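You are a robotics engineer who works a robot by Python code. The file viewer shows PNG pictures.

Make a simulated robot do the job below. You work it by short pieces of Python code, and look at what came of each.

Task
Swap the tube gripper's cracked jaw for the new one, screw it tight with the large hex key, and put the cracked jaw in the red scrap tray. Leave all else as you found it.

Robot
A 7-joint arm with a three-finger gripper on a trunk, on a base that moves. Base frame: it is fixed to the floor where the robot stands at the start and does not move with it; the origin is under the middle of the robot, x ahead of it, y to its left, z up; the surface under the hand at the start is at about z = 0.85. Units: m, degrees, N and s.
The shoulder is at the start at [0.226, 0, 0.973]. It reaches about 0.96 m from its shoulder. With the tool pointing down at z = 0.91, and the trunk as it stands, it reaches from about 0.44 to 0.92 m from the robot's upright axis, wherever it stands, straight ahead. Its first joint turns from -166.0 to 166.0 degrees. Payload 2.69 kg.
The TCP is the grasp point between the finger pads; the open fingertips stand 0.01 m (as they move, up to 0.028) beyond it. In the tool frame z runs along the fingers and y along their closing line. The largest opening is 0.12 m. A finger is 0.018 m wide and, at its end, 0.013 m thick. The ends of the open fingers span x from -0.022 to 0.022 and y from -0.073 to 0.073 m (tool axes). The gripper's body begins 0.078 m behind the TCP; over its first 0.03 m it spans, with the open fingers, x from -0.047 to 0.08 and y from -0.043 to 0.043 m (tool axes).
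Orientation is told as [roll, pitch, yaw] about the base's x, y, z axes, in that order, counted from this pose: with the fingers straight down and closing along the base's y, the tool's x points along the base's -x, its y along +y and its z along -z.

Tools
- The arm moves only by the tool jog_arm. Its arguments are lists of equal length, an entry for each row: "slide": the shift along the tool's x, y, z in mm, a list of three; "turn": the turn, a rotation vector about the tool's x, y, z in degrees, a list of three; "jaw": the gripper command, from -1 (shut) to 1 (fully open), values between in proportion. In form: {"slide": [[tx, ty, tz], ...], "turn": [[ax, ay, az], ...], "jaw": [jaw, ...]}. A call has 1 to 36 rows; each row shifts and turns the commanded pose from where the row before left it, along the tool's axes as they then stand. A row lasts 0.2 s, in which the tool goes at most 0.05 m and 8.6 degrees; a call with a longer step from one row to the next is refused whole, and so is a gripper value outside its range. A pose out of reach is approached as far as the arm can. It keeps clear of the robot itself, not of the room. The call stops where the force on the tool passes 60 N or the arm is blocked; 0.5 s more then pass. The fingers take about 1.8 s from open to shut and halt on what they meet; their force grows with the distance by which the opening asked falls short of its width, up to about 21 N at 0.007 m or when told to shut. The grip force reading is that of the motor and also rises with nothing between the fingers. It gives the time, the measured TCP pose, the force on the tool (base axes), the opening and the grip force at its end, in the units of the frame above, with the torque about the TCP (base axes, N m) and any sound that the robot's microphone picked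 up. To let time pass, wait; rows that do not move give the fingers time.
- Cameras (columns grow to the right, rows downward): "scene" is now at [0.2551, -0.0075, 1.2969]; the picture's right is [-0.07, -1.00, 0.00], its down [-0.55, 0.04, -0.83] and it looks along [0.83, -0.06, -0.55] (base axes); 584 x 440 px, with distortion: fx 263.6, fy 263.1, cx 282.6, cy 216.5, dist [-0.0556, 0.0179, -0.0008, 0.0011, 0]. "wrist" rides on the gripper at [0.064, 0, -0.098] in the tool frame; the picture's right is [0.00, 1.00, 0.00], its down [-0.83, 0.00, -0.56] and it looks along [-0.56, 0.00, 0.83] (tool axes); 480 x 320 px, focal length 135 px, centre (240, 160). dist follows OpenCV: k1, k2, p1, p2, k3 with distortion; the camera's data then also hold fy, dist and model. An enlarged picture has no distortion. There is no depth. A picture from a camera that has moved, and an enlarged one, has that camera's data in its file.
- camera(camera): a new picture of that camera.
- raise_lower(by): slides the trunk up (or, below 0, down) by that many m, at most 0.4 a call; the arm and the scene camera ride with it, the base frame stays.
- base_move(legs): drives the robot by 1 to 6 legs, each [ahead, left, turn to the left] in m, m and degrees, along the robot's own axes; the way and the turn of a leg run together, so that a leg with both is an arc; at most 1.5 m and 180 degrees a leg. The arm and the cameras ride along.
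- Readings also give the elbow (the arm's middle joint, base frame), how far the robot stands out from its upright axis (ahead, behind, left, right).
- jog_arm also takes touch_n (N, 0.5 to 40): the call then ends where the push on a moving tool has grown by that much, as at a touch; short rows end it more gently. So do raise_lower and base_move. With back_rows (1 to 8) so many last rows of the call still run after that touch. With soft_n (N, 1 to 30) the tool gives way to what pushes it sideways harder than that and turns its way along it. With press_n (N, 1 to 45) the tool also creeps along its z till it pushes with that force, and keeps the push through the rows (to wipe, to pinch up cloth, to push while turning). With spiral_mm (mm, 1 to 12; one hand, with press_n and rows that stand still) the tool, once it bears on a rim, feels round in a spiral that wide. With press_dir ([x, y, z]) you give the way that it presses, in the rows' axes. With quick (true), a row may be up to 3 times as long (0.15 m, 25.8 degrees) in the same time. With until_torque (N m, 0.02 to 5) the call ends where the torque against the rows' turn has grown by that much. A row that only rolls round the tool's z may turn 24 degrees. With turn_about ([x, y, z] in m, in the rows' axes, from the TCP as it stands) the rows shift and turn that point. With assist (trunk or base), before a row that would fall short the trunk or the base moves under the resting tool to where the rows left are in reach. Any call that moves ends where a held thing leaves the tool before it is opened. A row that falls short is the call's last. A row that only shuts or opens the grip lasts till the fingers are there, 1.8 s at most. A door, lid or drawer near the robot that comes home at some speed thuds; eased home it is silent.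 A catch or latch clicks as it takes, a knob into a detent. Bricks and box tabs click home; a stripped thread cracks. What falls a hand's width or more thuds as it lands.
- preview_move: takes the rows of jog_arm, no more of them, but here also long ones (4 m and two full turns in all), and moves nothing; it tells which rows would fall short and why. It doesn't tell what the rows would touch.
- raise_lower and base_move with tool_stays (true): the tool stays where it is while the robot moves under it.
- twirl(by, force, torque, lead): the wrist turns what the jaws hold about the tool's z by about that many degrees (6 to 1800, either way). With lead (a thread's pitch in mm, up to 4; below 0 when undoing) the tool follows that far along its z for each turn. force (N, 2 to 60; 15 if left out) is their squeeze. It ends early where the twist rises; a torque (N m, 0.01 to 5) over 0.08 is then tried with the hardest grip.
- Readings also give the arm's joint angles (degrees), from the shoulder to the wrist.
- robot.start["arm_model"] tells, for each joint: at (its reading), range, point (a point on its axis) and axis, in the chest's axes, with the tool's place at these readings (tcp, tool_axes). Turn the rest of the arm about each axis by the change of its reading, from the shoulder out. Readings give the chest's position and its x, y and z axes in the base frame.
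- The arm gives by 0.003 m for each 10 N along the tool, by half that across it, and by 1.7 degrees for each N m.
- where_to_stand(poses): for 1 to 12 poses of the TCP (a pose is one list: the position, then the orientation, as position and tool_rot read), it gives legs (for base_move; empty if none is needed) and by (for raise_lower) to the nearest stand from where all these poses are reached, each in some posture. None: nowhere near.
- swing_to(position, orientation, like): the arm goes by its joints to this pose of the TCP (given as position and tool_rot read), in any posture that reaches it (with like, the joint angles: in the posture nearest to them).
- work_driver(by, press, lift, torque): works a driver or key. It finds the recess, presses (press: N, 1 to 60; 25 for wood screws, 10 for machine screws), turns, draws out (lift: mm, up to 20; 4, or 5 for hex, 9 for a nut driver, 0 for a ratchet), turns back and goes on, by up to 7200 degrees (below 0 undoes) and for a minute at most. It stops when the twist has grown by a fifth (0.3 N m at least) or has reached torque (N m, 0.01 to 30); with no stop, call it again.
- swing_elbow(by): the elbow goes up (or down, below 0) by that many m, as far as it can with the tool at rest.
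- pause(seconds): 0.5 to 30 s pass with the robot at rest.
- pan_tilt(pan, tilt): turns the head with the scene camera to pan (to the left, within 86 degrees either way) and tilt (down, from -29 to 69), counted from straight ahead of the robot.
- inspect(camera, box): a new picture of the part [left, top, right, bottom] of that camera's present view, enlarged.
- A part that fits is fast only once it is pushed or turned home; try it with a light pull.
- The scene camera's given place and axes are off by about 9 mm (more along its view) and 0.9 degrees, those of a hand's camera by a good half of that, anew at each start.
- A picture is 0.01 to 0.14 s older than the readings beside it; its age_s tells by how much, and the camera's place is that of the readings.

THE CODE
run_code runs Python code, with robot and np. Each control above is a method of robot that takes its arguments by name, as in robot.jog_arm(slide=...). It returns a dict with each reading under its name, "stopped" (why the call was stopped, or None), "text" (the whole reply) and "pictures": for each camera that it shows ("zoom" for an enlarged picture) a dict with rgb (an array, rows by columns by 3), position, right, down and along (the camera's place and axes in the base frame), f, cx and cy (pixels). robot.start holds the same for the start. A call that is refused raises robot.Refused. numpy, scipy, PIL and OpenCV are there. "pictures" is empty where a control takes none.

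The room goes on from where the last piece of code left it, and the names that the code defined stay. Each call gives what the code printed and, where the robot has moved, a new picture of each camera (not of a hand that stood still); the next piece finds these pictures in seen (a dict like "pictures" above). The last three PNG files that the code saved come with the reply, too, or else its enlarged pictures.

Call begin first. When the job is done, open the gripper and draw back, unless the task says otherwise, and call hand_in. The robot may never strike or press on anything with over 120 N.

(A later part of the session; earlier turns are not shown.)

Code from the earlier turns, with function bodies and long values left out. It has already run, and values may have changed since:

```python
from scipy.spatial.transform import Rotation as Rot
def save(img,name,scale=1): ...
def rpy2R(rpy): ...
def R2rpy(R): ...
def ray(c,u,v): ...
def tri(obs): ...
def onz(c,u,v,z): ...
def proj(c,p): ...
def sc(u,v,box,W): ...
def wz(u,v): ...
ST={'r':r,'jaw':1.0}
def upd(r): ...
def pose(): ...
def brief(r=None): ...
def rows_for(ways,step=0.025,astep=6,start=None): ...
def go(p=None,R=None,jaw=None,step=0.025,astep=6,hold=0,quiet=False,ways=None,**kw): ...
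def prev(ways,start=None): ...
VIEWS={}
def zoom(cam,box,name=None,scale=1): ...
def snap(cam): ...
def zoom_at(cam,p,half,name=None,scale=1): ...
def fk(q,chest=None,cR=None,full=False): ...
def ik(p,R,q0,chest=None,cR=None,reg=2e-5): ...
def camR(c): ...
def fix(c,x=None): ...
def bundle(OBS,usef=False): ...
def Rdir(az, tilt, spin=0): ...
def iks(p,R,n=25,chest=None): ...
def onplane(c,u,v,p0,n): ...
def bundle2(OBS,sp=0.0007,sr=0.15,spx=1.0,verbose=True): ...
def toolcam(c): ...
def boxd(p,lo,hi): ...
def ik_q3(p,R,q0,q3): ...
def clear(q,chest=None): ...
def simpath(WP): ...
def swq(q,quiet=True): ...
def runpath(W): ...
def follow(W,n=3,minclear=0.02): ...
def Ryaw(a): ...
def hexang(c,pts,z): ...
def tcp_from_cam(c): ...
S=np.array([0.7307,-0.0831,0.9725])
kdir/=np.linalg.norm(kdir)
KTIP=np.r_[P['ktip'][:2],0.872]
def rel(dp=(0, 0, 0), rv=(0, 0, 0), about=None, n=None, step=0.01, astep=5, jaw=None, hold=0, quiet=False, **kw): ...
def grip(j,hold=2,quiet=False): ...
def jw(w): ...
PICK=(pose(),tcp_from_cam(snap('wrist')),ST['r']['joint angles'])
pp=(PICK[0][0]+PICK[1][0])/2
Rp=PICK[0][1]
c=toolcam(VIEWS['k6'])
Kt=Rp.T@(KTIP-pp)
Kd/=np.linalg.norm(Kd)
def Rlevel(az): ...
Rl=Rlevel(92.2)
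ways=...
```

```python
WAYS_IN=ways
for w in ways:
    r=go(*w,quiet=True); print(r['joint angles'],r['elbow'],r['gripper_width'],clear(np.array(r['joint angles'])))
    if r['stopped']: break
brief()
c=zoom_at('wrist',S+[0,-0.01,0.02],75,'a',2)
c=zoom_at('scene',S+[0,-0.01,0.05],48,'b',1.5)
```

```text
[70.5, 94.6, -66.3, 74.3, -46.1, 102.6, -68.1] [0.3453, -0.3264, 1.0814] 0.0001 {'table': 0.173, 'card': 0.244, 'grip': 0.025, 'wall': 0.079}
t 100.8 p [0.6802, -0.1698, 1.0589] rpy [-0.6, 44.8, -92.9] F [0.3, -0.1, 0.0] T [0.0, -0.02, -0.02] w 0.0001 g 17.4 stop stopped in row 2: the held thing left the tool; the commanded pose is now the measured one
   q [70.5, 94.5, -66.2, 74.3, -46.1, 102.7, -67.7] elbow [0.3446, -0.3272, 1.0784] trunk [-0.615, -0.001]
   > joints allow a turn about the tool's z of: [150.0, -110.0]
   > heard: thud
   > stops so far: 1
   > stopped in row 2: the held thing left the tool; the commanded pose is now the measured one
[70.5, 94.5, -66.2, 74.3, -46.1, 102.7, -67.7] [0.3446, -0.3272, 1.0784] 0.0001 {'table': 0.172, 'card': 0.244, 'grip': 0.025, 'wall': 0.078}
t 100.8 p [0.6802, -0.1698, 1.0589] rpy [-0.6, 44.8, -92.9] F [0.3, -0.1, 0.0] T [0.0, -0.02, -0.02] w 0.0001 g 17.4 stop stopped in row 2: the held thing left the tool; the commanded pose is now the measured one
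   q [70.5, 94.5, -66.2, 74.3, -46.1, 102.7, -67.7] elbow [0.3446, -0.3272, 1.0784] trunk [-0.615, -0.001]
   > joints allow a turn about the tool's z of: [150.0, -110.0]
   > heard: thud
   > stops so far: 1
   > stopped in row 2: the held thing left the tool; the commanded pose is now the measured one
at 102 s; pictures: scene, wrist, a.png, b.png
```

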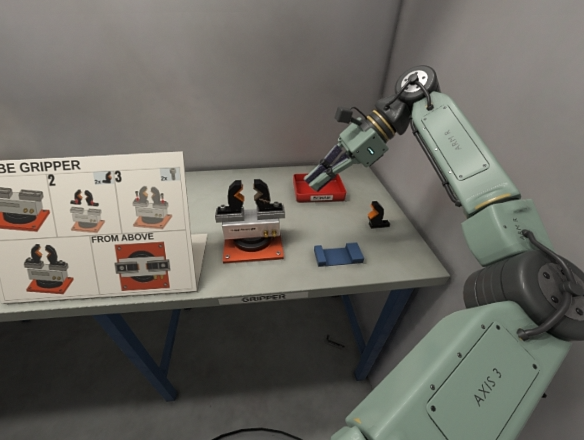

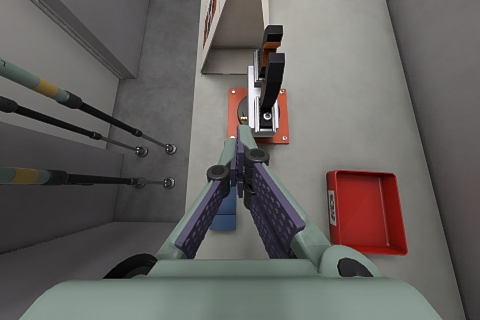

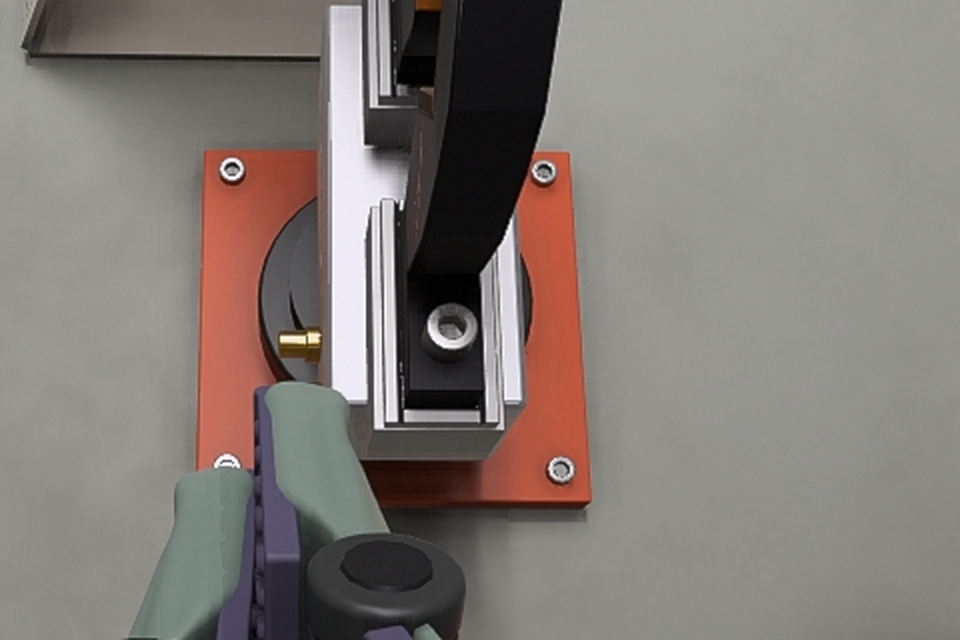

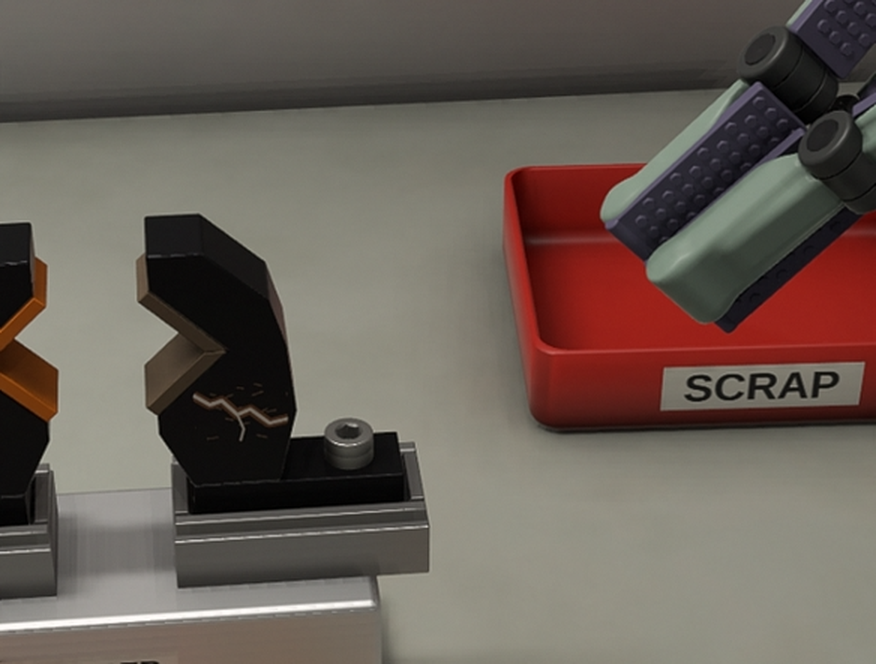

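```python
cs=snap('scene'); KF=onz(cs,335,341,0.003); print(KF, onz(cs,360,380,0), onz(cs,178,395,0), onz(cs,330,290,0))
c=zoom('scene',[290,305,390,385],'a',1.5)
r=upd(robot.pan_tilt(pan=-8,tilt=58))
save(snap('scene')['rgb'],'b.png',1.5)
c=zoom_at('scene',[0.63,-0.22,0.87],48,'c',1.5)
```

```text
[ 0.8437 -0.3788  0.003 ] [ 0.6434 -0.4413  0.    ] [0.696  0.3991 0.    ] [ 1.1633 -0.4432  0.    ]
at 103 s; pictures: scene, wrist, a.png, b.png, c.png
```

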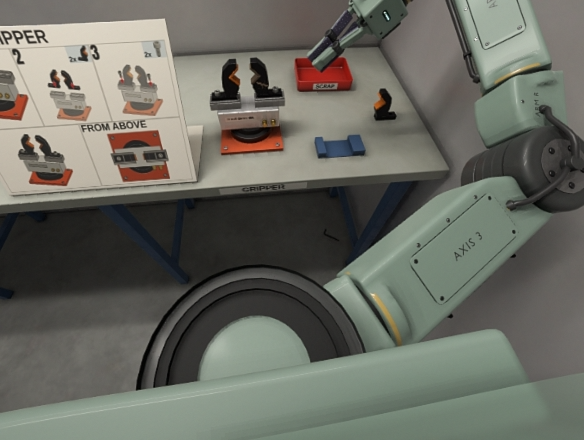

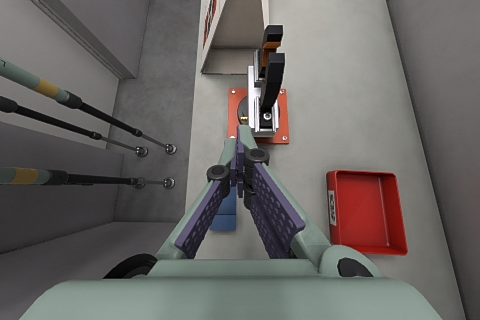

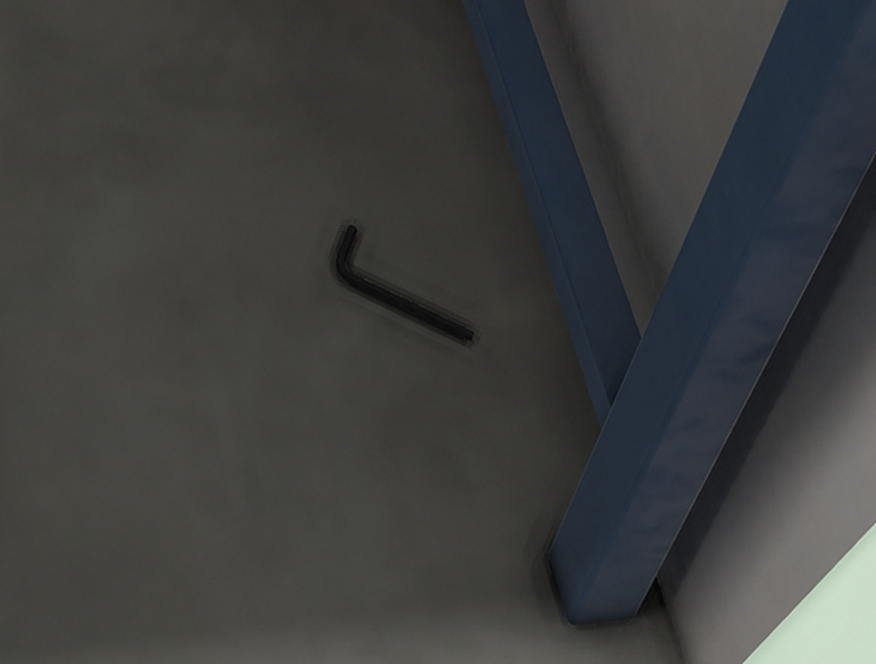

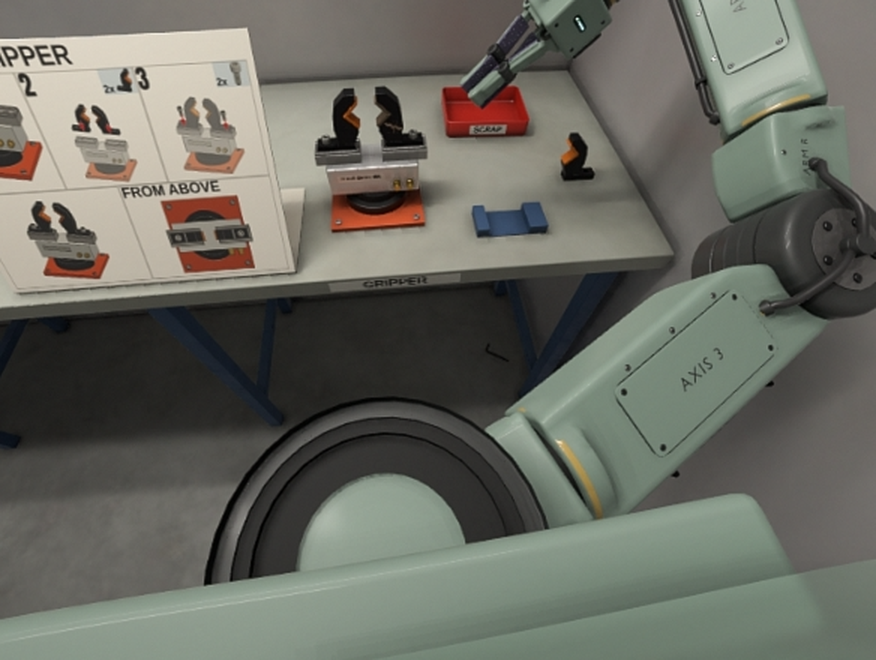

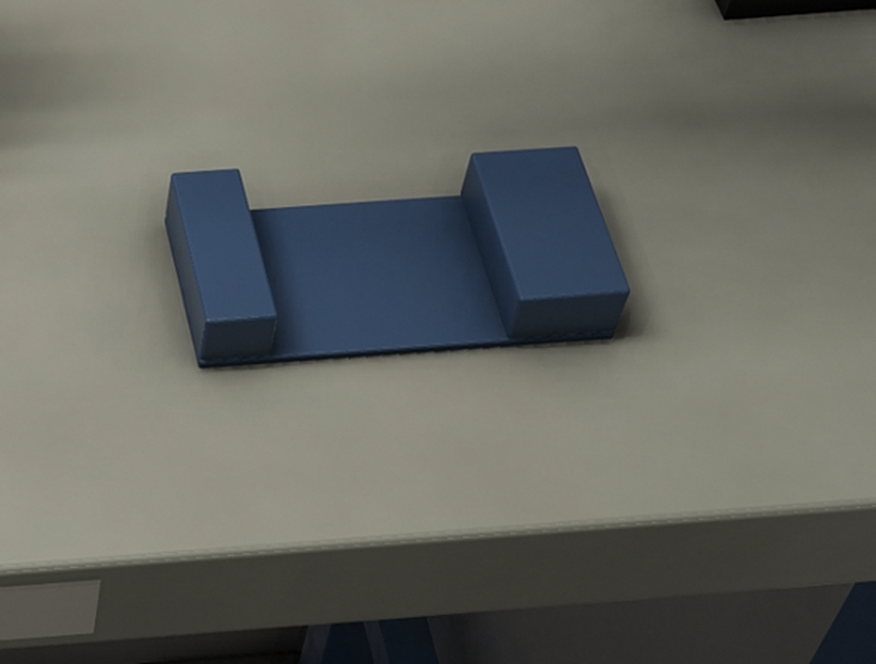

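```python
q=np.array(ST['r']['joint angles'])
for p in ([0.46,-0.12,0.9],[0.46,-0.18,0.9],[0.46,-0.18,0.82],[0.47,-0.2,0.95]):
    qq,e=ik(np.array(p),Ryaw(-92),q);print(p,qq.round(0),round(e,4),fk(qq,full=True)[2][3].round(2),clear(qq))
ways=[([0.60,-0.19,1.02],Ryaw(-92)),([0.47,-0.19,0.95],Ryaw(-92)),([0.45,-0.19,0.88],Ryaw(-92))]
prev(ways)
```

```text
[0.46, -0.12, 0.9] [ 95.  96. -72. 141. -73.  96. -41.] 0.0 [ 0.19 -0.36  1.08] {'table': 0.078, 'card': 0.214, 'grip': 0.145, 'wall': 0.046}
[0.46, -0.18, 0.9] [102.  94. -73. 136. -75.  99. -53.] 0.0 [ 0.15 -0.36  1.07] {'table': 0.078, 'card': 0.267, 'grip': 0.157, 'wall': 0.047}
[0.46, -0.18, 0.82] [103.  90. -87. 138. -87.  92. -53.] 0.0 [ 0.15 -0.36  1.04] {'table': 0.057, 'card': 0.267, 'grip': 0.157, 'wall': 0.047}
[0.47, -0.2, 0.95] [101.  96. -67. 129. -70. 103. -56.] 0.0 [ 0.16 -0.36  1.09] {'table': 0.097, 'card': 0.281, 'grip': 0.155, 'wall': 0.049}
every row is in reach
at 103 s; pictures: scene, wrist
```

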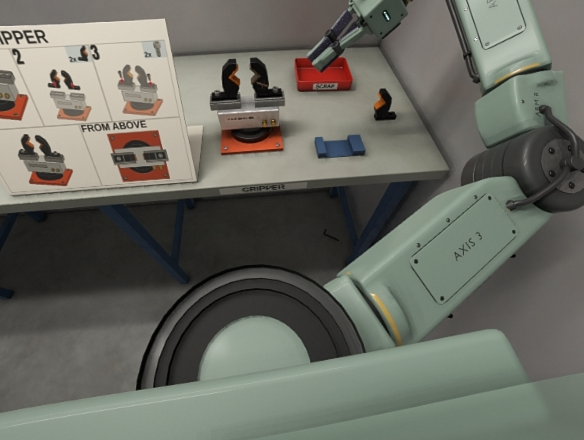

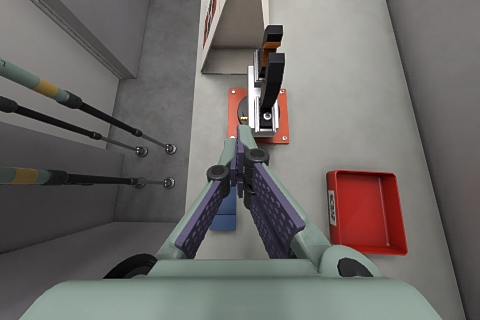

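```python
r=upd(robot.swing_elbow(by=0.08))
for w in ways:
    r=go(*w,quiet=True,jaw=-0.6); print(r['joint angles'],r['elbow'],clear(np.array(r['joint angles'])),r['stands out'])
    if r['stopped']: break
r=upd(robot.pan_tilt(pan=-15,tilt=40))
if not r['stopped']:
    r=upd(robot.raise_lower(by=-0.3));brief()
```

```text
[82.5, 112.9, -74.5, 104.1, -63.6, 98.3, -61.3] [0.2688, -0.3193, 1.1897] {'table': 0.127, 'card': 0.244, 'grip': 0.059, 'wall': 0.085} [0.682, 0.306, 0.306, 0.395]
[103.9, 105.3, -70.5, 130.5, -65.7, 94.1, -57.8] [0.1434, -0.344, 1.1454] {'table': 0.096, 'card': 0.271, 'grip': 0.15, 'wall': 0.063} [0.551, 0.306, 0.306, 0.417]
[106.8, 100.7, -79.3, 137.2, -75.3, 89.5, -57.1] [0.1247, -0.3494, 1.1097] {'table': 0.08, 'card': 0.279, 'grip': 0.168, 'wall': 0.058} [0.532, 0.306, 0.306, 0.421]
t 115.1 p [0.4491, -0.1903, 0.5819] rpy [-0.1, -0.4, -91.6] F [0.2, 0.3, 0.9] T [0.02, 0.01, -0.02] w 0.024 g 0.0 stop None
   q [106.9, 101.2, -79.2, 137.2, -74.9, 89.3, -57.2] elbow [0.1235, -0.3468, 0.8116] trunk [-0.315, 0.299]
   > stops so far: 1
at 115 s; pictures: scene, wrist
```

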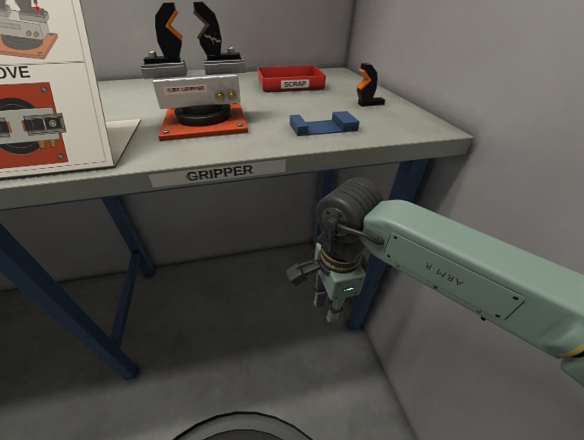

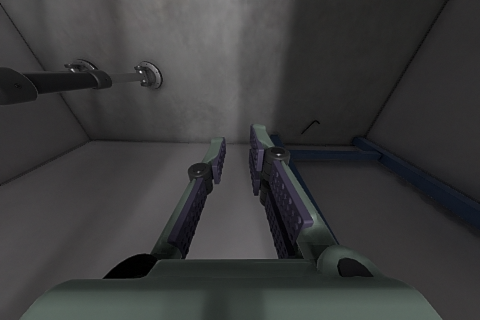

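```python
r=upd(robot.raise_lower(by=-0.30));brief()
go([0.47,-0.06,0.26],Ryaw(-110))
r=upd(robot.pan_tilt(pan=-20,tilt=30))
cs=snap('scene');save(cs['rgb'],'a.png',1.5)
c=zoom_at('scene',KF,48,'fs1',1.5)
print(ST['r']['stands out'])
```

```text
t 118.0 p [0.4495, -0.1907, 0.3842] rpy [-0.1, -0.4, -91.6] F [-0.2, -0.4, 0.0] T [-0.01, -0.01, 0.0] w 0.024 g 0.0 stop None
   q [107.0, 101.4, -79.2, 137.1, -74.7, 89.2, -57.3] elbow [0.1234, -0.346, 0.6168] trunk [-0.118, 0.495]
   > out of reach, approached as far as the arm can: row 1 (row 1: the arm would meet the robot's body; short by 0.104 m and 0.0 degrees)
   > stops so far: 1
t 120.7 p [0.472, -0.0604, 0.2611] rpy [-0.2, 0.3, -110.0] F [-0.4, 0.9, -0.1] T [0.03, -0.01, 0.02] w 0.024 g 0.1 stop None
   q [83.1, 96.2, -101.1, 144.2, -95.2, 78.3, -9.0] elbow [0.2699, -0.3518, 0.57] trunk [-0.118, 0.495]
   > joints allow a turn about the tool's z of: [180.0, -160.0]
   > stops so far: 1
[0.554, 0.306, 0.306, 0.421]
at 122 s; pictures: scene, wrist, a.png, fs1.png
```

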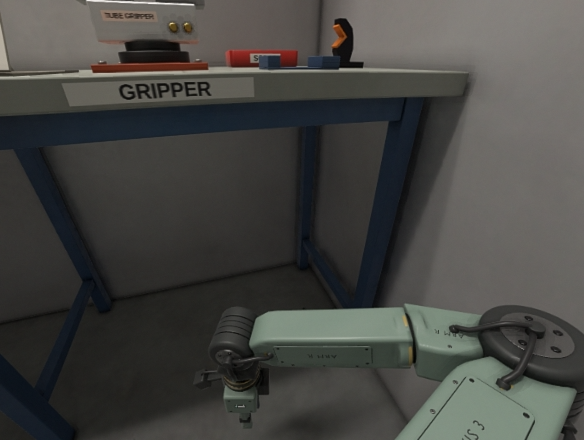

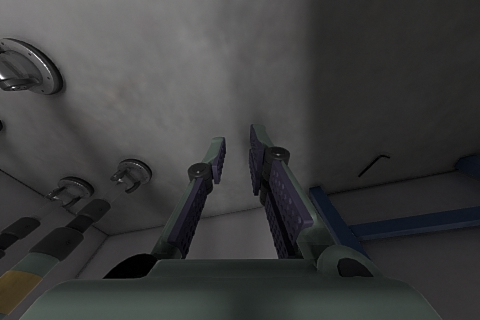

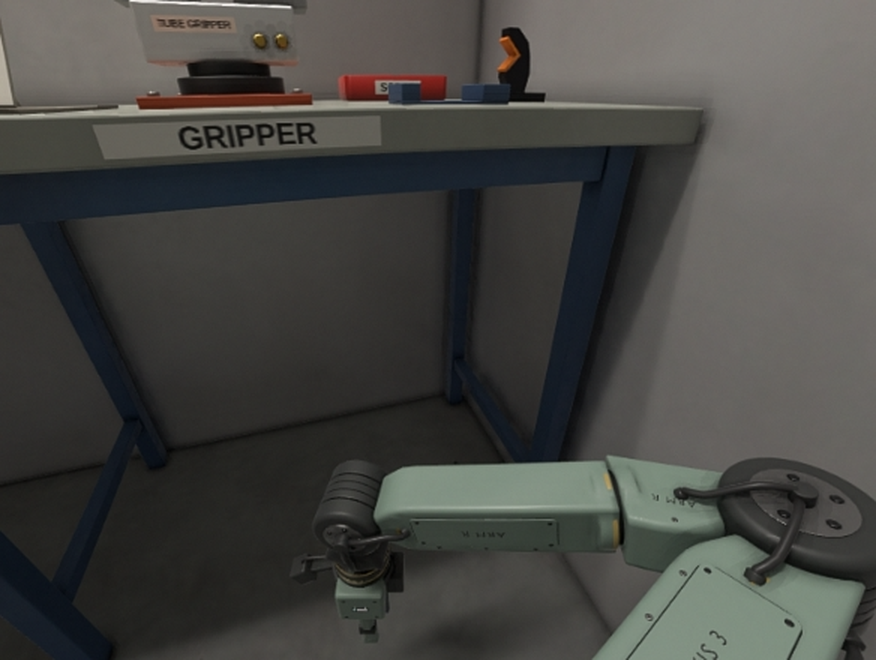

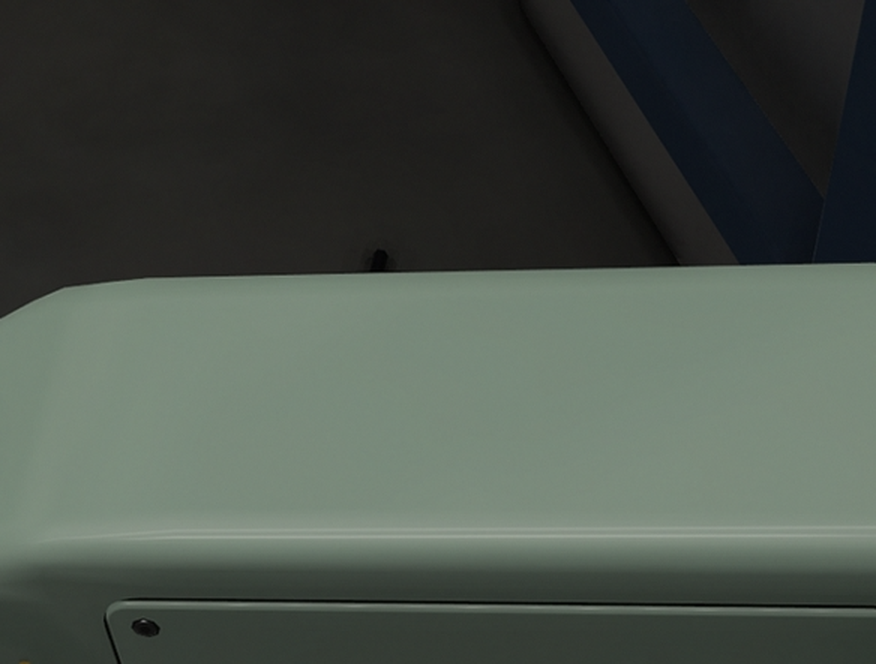

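```python
go([0.56,-0.12,0.16],Ryaw(-60),hold=2)
cw=fix(snap('wrist'))
c=zoom_at('wrist',[0.78,-0.42,0.05],120,'fw1',2)
print(ST['r']['chest position'])
ch=np.array(ST['r']['chest position'])
for dx,dy in ((0.1,0),(0.15,0),(0.2,0),(0.15,0.05)):
  for dz in (0,-0.1):
    q,e=ik(np.array([0.84,-0.37,0.025]),Ryaw(-120),np.array([65,100,-110,70,-90,70,-40.]),chest=ch+[dx,dy,dz]);print(dx,dy,dz,q.round(0),round(e,4),fk(q,ch+[dx,dy,dz],full=True)[2][3].round(2))
```

```text
t 124.1 p [0.5587, -0.1208, 0.1602] rpy [0.2, -0.2, -59.8] F [-0.2, -0.5, -0.7] T [-0.04, 0.0, 0.01] w 0.024 g 0.0 stop None
   q [76.5, 90.5, -115.1, 121.8, -103.7, 68.5, -72.3] elbow [0.3099, -0.3425, 0.5363] trunk [-0.118, 0.495]
   > mean force: [0.25, -0.44, -0.1]
   > joints allow a turn about the tool's z of: [130.0, -100.0]
   > stops so far: 1
[0.0944, 0.0009, 0.5455]
0.1 0 0 [  47.   70. -107.   25.  -84.   65.  -81.] 0.0001 [ 0.55 -0.22  0.41]
0.1 0 -0.1 [  58.   81. -109.   49.  -84.   70.  -69.] 0.0 [ 0.51 -0.28  0.38]
0.15 0 0 [  62.   74. -114.   50.  -88.   61.  -69.] 0.0 [ 0.53 -0.29  0.43]
0.15 0 -0.1 [  68.   84. -112.   65.  -85.   67.  -63.] 0.0 [ 0.51 -0.32  0.4 ]
0.2 0 0 [  71.   77. -119.   65.  -90.   59.  -63.] 0.0 [ 0.53 -0.32  0.45]
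0.2 0 -0.1 [  76.   87. -115.   77.  -87.   65.  -59.] 0.0 [ 0.51 -0.34  0.41]
0.15 0.05 0 [  58.   71. -109.   33.  -85.   64.  -82.] 0.0 [ 0.55 -0.22  0.42]
0.15 0.05 -0.1 [  66.   82. -110.   53.  -84.   69.  -73.] 0.0 [ 0.52 -0.26  0.38]
at 124 s; pictures: scene, wrist, fw1.png
```

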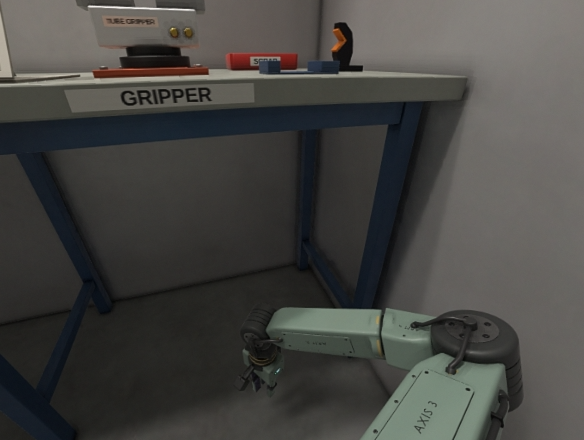

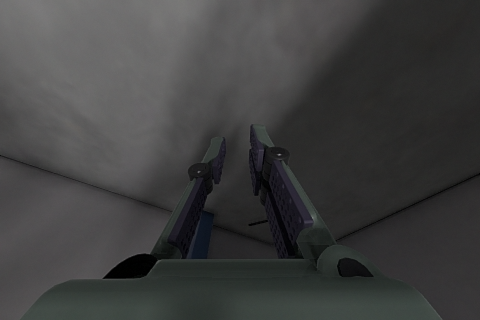

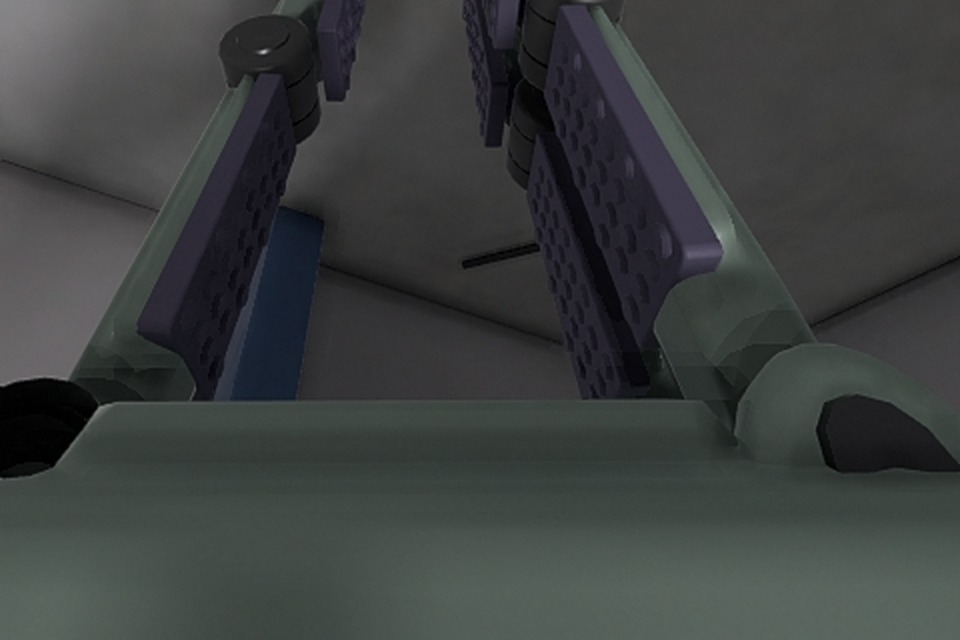

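```python
c=fix(VIEWS['fw1'])
print('leg',onz(c,323/2,220/2,0),onz(c,280/2,206/2,0),'wall',onz(c,0,80,0),onz(c,280,171,0),'tip',onz(c,463/2,265/2,0.003))
r=upd(robot.base_move(legs=[[0.16,0.0,0]]));brief();print(r['robot x, y, heading'],r['stands out'])
r=upd(robot.swing_elbow(by=0.1));brief()
if not r['stopped']:
    go([0.79,-0.28,0.12],Ryaw(-100),hold=2)
    c=zoom_at('wrist',[0.83,-0.40,0.05],120,'fw1',2)
```

```text
leg [ 0.6528 -0.4363  0.    ] [ 0.6165 -0.4362  0.    ] wall [ 0.4246 -0.4852  0.    ] [ 0.948  -0.5069  0.    ] tip [ 0.7814 -0.4313  0.003 ]
t 125.7 p [0.7185, -0.1224, 0.1605] rpy [0.0, -0.3, -60.0] F [0.6, -0.1, 0.1] T [0.01, 0.01, -0.03] w 0.024 g 0.0 stop None
   q [76.4, 90.6, -115.0, 121.7, -103.5, 68.7, -72.2] elbow [0.4705, -0.3422, 0.5359] trunk [-0.123, 0.49]
   > stops so far: 1
[0.1269, 0.0023, -0.2] [0.642, 0.306, 0.306, 0.413]
t 126.7 p [0.7197, -0.1225, 0.1609] rpy [0.1, -0.4, -60.0] F [-0.3, -0.1, 0.7] T [-0.01, 0.01, -0.03] w 0.024 g 0.0 stop None
   q [66.6, 106.8, -127.1, 121.8, -94.8, 50.0, -68.6] elbow [0.519, -0.3112, 0.6276] trunk [-0.123, 0.49]
   > stops so far: 1
t 128.8 p [0.789, -0.2794, 0.118] rpy [-0.1, 0.2, -99.9] F [-0.4, 0.9, -0.3] T [-0.01, -0.02, 0.02] w 0.024 g 0.0 stop None
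   q [70.9, 95.9, -126.1, 91.8, -83.7, 53.9, -63.3] elbow [0.4955, -0.3315, 0.5639] trunk [-0.123, 0.49]
   > mean force: [0.29, -0.31, -0.84]
   > joints allow a turn about the tool's z of: [240.0, -110.0]
   > stops so far: 1
at 129 s; pictures: scene, wrist, fw1.png
```

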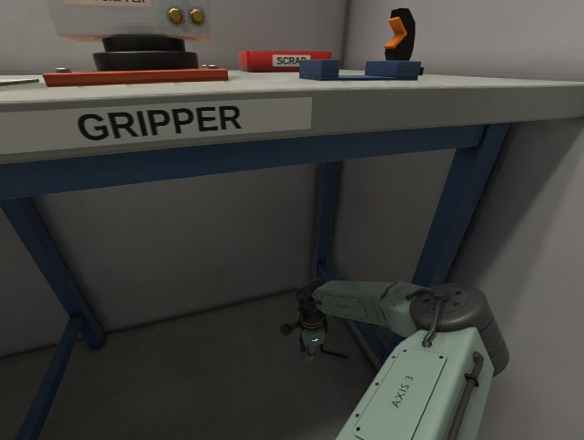

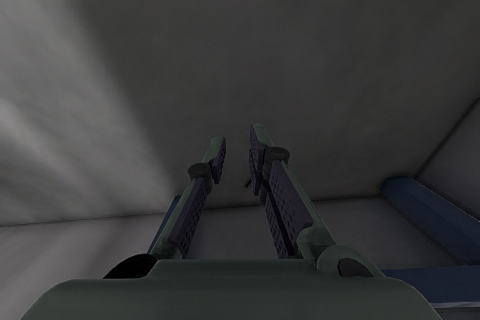

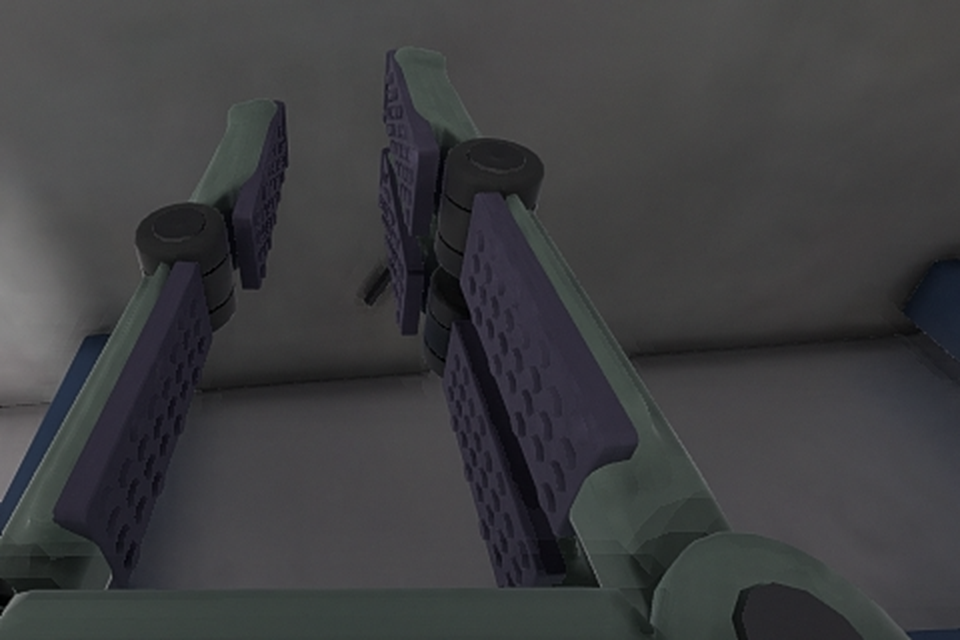

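```python
def bright(c,name,g=0.55,s=2):
    a=(c['rgb']/255.)**g; a=np.clip((a-a.min())/(np.percentile(a,99.7)-a.min()),0,1)*255; save(a,name,s)
go([0.81,-0.31,0.10],Ryaw(-95),hold=6,jaw=1,quiet=True)
c=zoom_at('wrist',[0.82,-0.39,0.0],60,'fw2',2);bright(c,'fw2.png')
c=snap('wrist');VIEWS['fw3']=c;bright(c,'fw3.png')
c=zoom_at('scene',[0.82,-0.42,0.10],80,'fs2',1.5);bright(c,'fs2.png',s=1.5)
```

```text
at 131 s; pictures: scene, wrist, fw2.png, fw3.png, fs2.png
```

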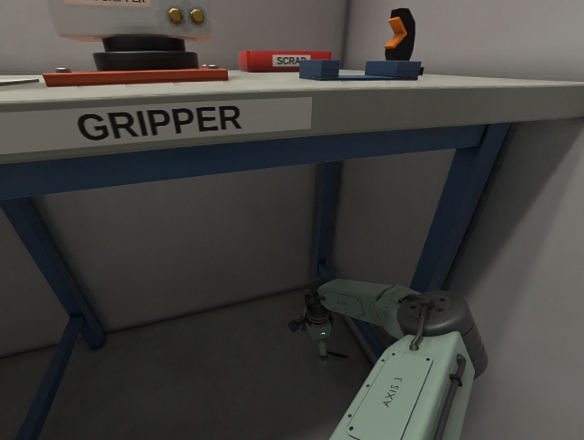

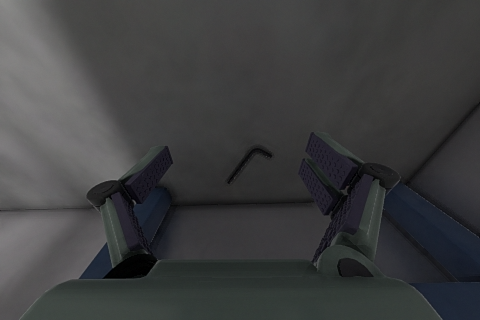

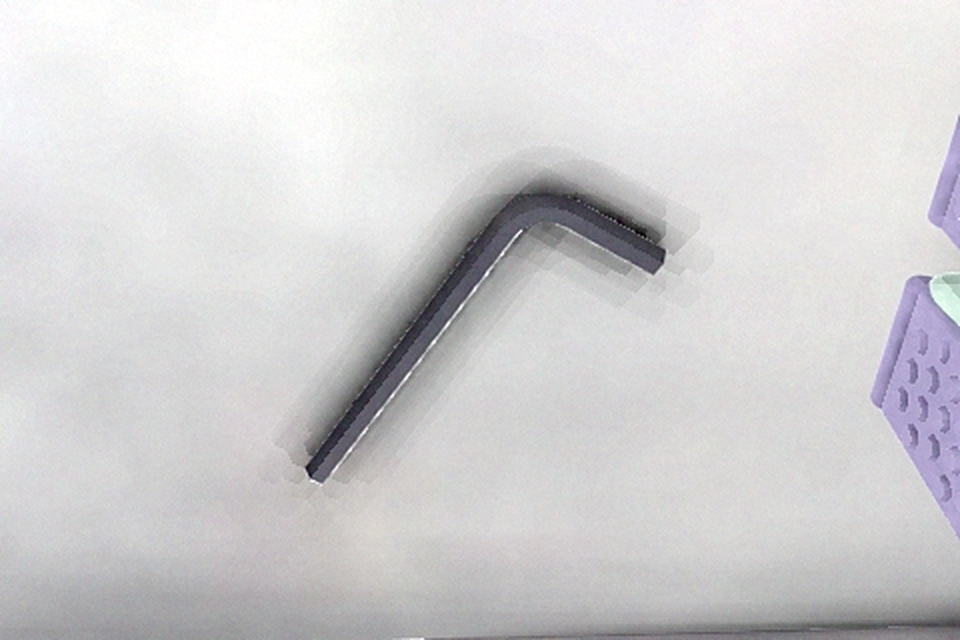

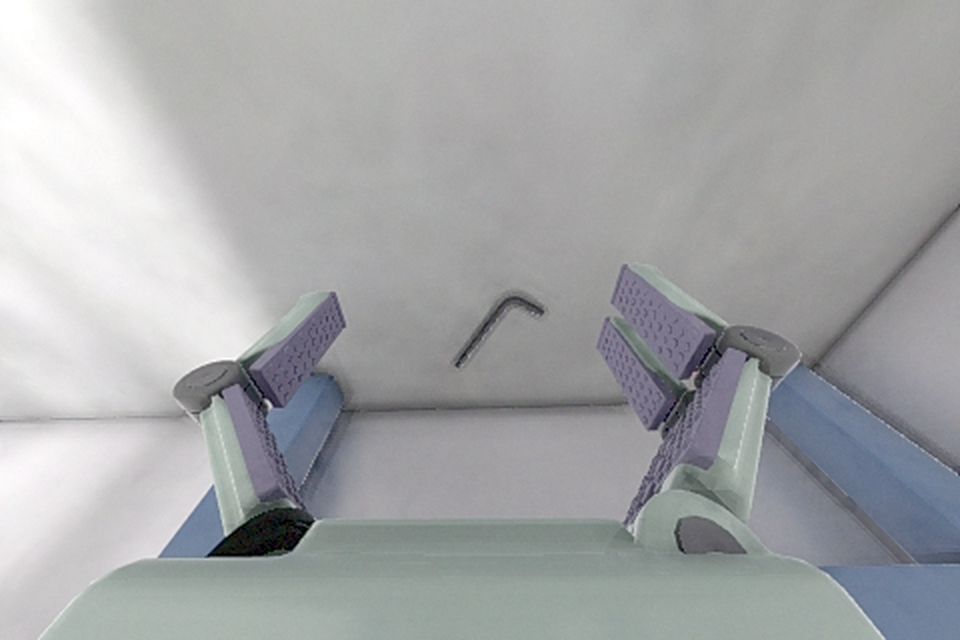

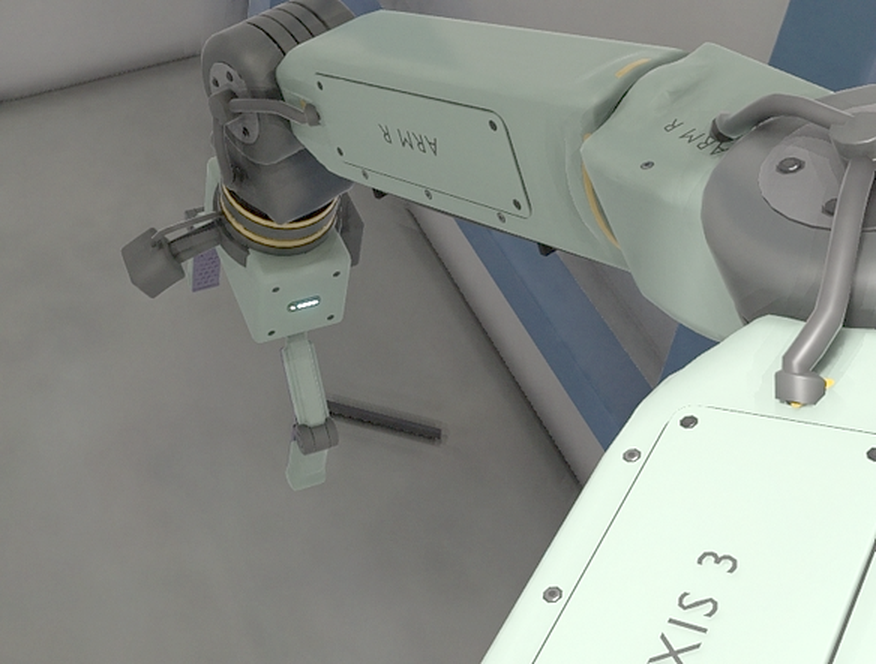

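```python
c=fix(VIEWS['fw2'])
ft=onz(c,314/2,476/2,0.003); fb=onz(c,500/2,232/2,0.003); fs=onz(c,660/2,262/2,0.003)
fd=(ft-fb)/np.linalg.norm(ft-fb); print(ft,fb,fs,np.degrees(np.arctan2(fd[1],fd[0])),'len',(ft-fs)@fd)
c=fix(VIEWS['fw3'])
for uv in ((330,373),(345,400),(803,363),(820,372)): print(onz(c,uv[0]/2,uv[1]/2,0))
for yy in (-0.445,-0.46): print(onplane(c,900/2,565/2,[0,yy,0],np.array([0,1.,0])))
brief()
```

```text
[ 0.7793 -0.4315  0.003 ] [ 0.8273 -0.365   0.003 ] [ 0.8611 -0.3753  0.003 ] -125.75755358807531 len 0.09342061500898094
[ 0.6497 -0.432   0.    ]
[ 0.6498 -0.4737  0.    ]
[ 1.1233 -0.4578  0.    ]
[ 1.1482 -0.4725  0.    ]
[ 1.0177 -0.445   0.1537]
[ 1.0329 -0.46    0.1505]
t 130.5 p [0.8091, -0.3095, 0.1003] rpy [-0.3, 0.0, -95.2] F [-0.4, 0.2, -0.5] T [0.03, 0.01, 0.01] w 0.1193 g 0.0 stop None
   q [68.8, 92.0, -125.7, 81.9, -81.9, 55.3, -75.0] elbow [0.51, -0.326, 0.5396] trunk [-0.123, 0.49]
   > mean force: [0.06, 0.0, -0.21]
   > joints allow a turn about the tool's z of: [250.0, -90.0]
   > stops so far: 1
at 131 s; pictures: none, as the robot has not moved
```

```python
sd=np.array([-fd[1],fd[0],0]); print(sd,(fs-ft)@sd)
corner=ft-fd*0.0932
pg=corner+sd*0.023; print(pg)
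yaw=np.degrees(np.arctan2(sd[1],sd[0]))
go([pg[0],pg[1]+0.02,0.10],Ryaw(yaw),jaw=jw(0.022),hold=3,quiet=True)
r=go([pg[0],pg[1],0.045],Ryaw(yaw),step=0.01,touch_n=5)
c=zoom('wrist',[165,90,315,190],'a',2);bright(c,'a.png')
c=zoom_at('scene',[0.84,-0.40,0.12],60,'b',1.5);bright(c,'b.png',s=1.5)
```

```text
[ 0.8115 -0.5844  0.    ] 0.03351907958255532
[ 0.8525 -0.3693  0.003 ]
t 135.9 p [0.8526, -0.3692, 0.0457] rpy [0.0, -0.2, -35.4] F [-0.8, -0.2, 0.6] T [-0.01, 0.01, 0.01] w 0.0213 g 0.0 stop None
   q [61.6, 79.3, -120.7, 54.1, -80.4, 58.8, -151.8] elbow [0.5469, -0.2972, 0.4646] trunk [-0.123, 0.49]
   > joints allow a turn about the tool's z of: [330.0, -20.0]
   > stops so far: 1
at 136 s; pictures: scene, wrist, a.png, b.png
```

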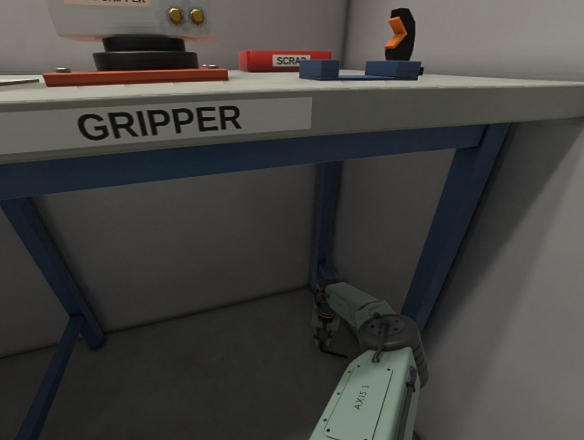

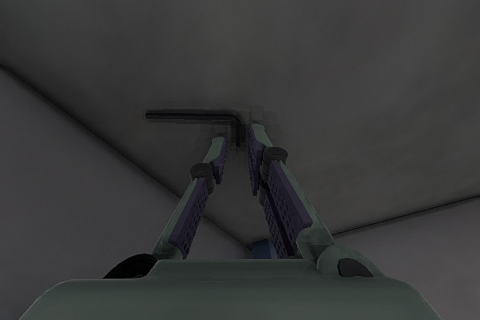

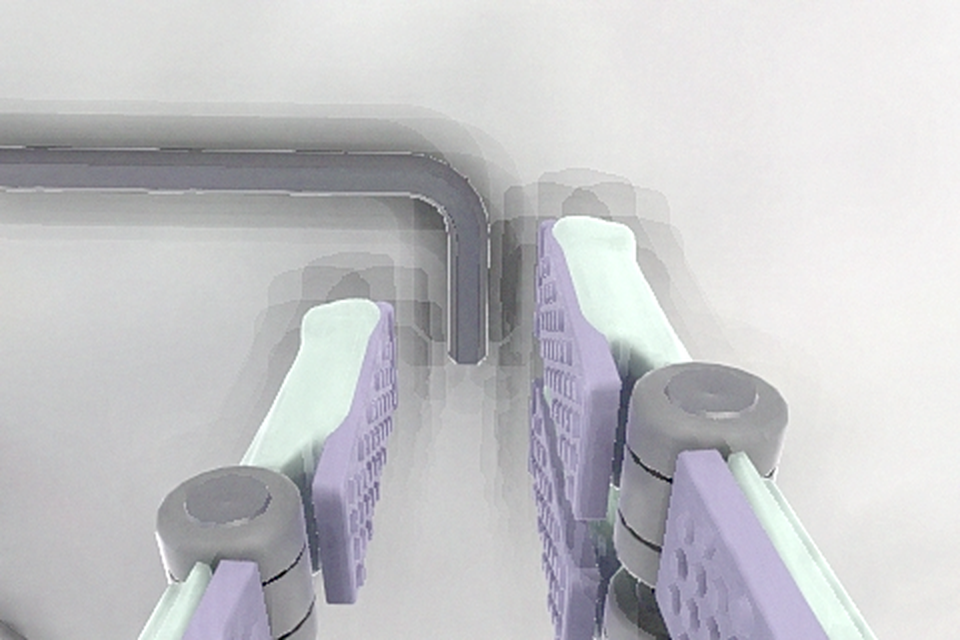

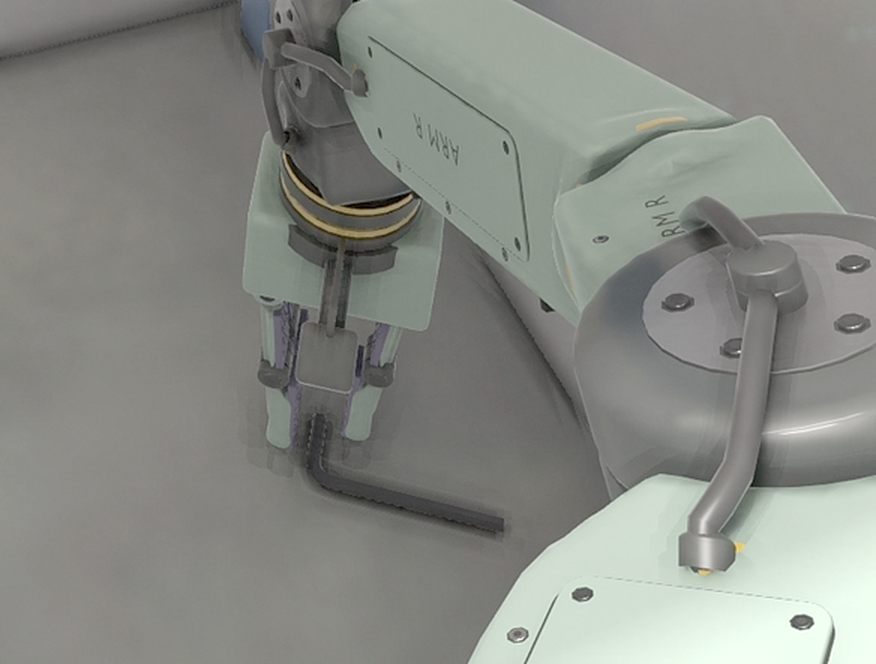

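```python
grip(jw(0.012),1,quiet=True)
r=rel([0,0,-0.026],step=0.001,touch_n=3,hold=2)
r=upd(robot.pause(seconds=0.5));brief()
c=zoom('wrist',[180,90,300,170],'a',2);bright(c,'a.png')
```

```text
t 141.4 p [0.8529, -0.369, 0.0285] rpy [0.0, -0.2, -35.4] F [-0.2, 0.2, 0.3] T [0.0, 0.03, 0.0] w 0.0115 g 0.0 stop stopped in row 22: the force on the tool changed by as much as was asked; the commanded pose now lies on the row's line, as far along as the tool got
   q [60.2, 77.0, -120.7, 50.6, -80.4, 58.0, -153.4] elbow [0.5512, -0.2855, 0.4465] trunk [-0.123, 0.49]
   > joints allow a turn about the tool's z of: [330.0, -10.0]
   > stops so far: 1
   > stopped in row 22: the force on the tool changed by as much as was asked; the commanded pose now lies on the row's line, as far along as the tool got
t 141.9 p [0.8513, -0.3681, 0.028] rpy [0.0, -0.2, -35.4] F [-0.2, -0.2, 0.6] T [0.0, 0.0, 0.04] w 0.0115 g 0.2 stop None
   q [60.5, 77.1, -120.8, 51.1, -80.6, 57.9, -153.1] elbow [0.5505, -0.2878, 0.4483] trunk [-0.123, 0.49]
   > mean force: [0.11, 0.15, 0.08]
   > stops so far: 1
at 142 s; pictures: scene, wrist, a.png
```

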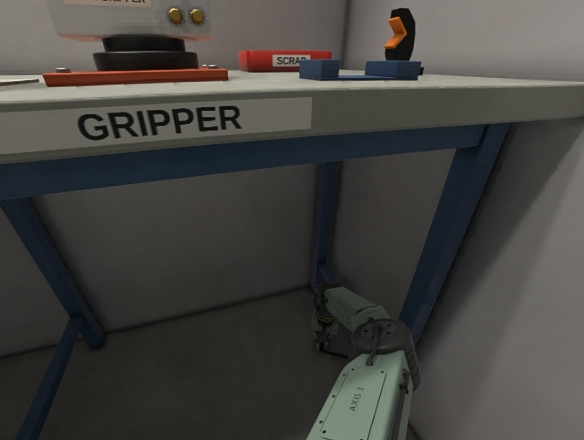

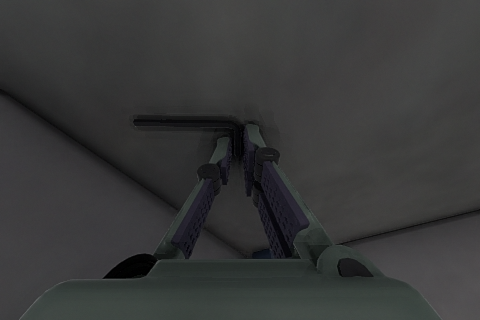

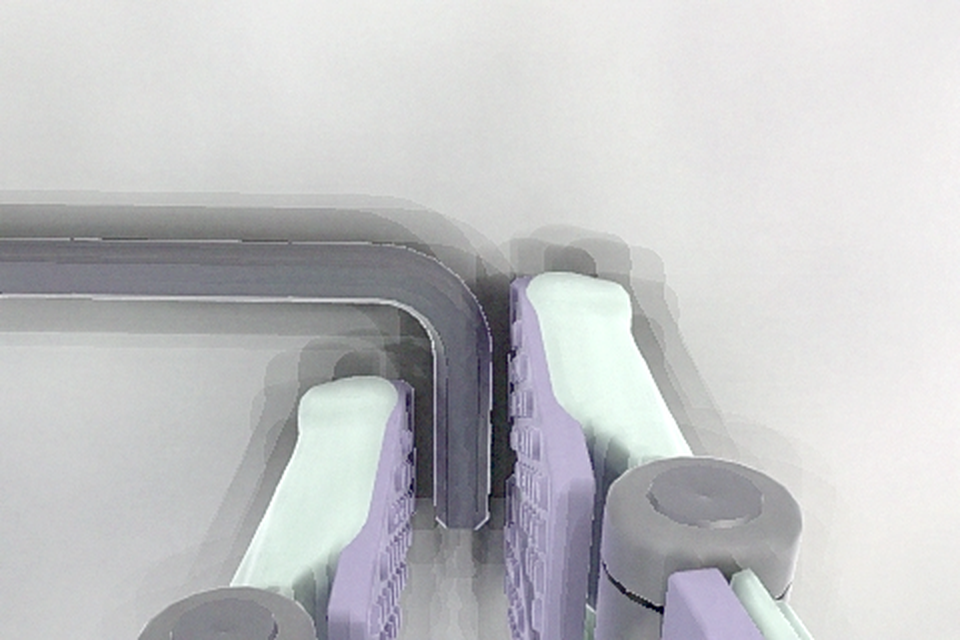

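```python
r=rel([0,0,-0.0012],hold=3)
grip(jw(0.0045),3)
r=rel([-0.08,0.15,0],step=0.008,hold=2)
c=zoom('wrist',[120,70,300,190],'a',2);bright(c,'a.png')
```

```text
t 142.8 p [0.8513, -0.3683, 0.028] rpy [0.0, -0.1, -35.4] F [-0.6, 0.1, 2.5] T [0.06, 0.03, 0.01] w 0.0115 g 0.1 stop None
   q [60.4, 77.0, -120.8, 50.9, -80.5, 58.0, -153.2] elbow [0.55, -0.2878, 0.4462] trunk [-0.123, 0.49]
   > mean force: [-0.79, -0.06, 2.28]
   > joints allow a turn about the tool's z of: [330.0, -10.0]
   > stops so far: 1
t 143.8 p [0.8518, -0.37, 0.0262] rpy [0.0, -0.1, -35.5] F [-0.5, 0.6, 2.2] T [0.04, 0.03, 0.0] w 0.0072 g 10.6 stop None
   q [60.3, 76.9, -120.7, 50.5, -80.4, 58.1, -153.4] elbow [0.5537, -0.2871, 0.4477] trunk [-0.123, 0.49]
   > mean force: [-0.2, 0.06, 3.03]
   > joints allow a turn about the tool's z of: [330.0, -10.0]
   > stops so far: 1
t 148.7 p [0.7703, -0.2215, 0.0265] rpy [0.0, -0.2, -35.5] F [0.3, -2.6, 4.5] T [0.02, 0.0, 0.04] w 0.0072 g 11.1 stop None
   q [67.3, 86.0, -130.7, 92.1, -97.2, 49.7, -115.7] elbow [0.5167, -0.3209, 0.4944] trunk [-0.123, 0.49]
   > mean force: [0.78, -1.67, 3.49]
   > joints allow a turn about the tool's z of: [180.0, -50.0]
   > stops so far: 1
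at 149 s; pictures: scene, wrist, a.png
```

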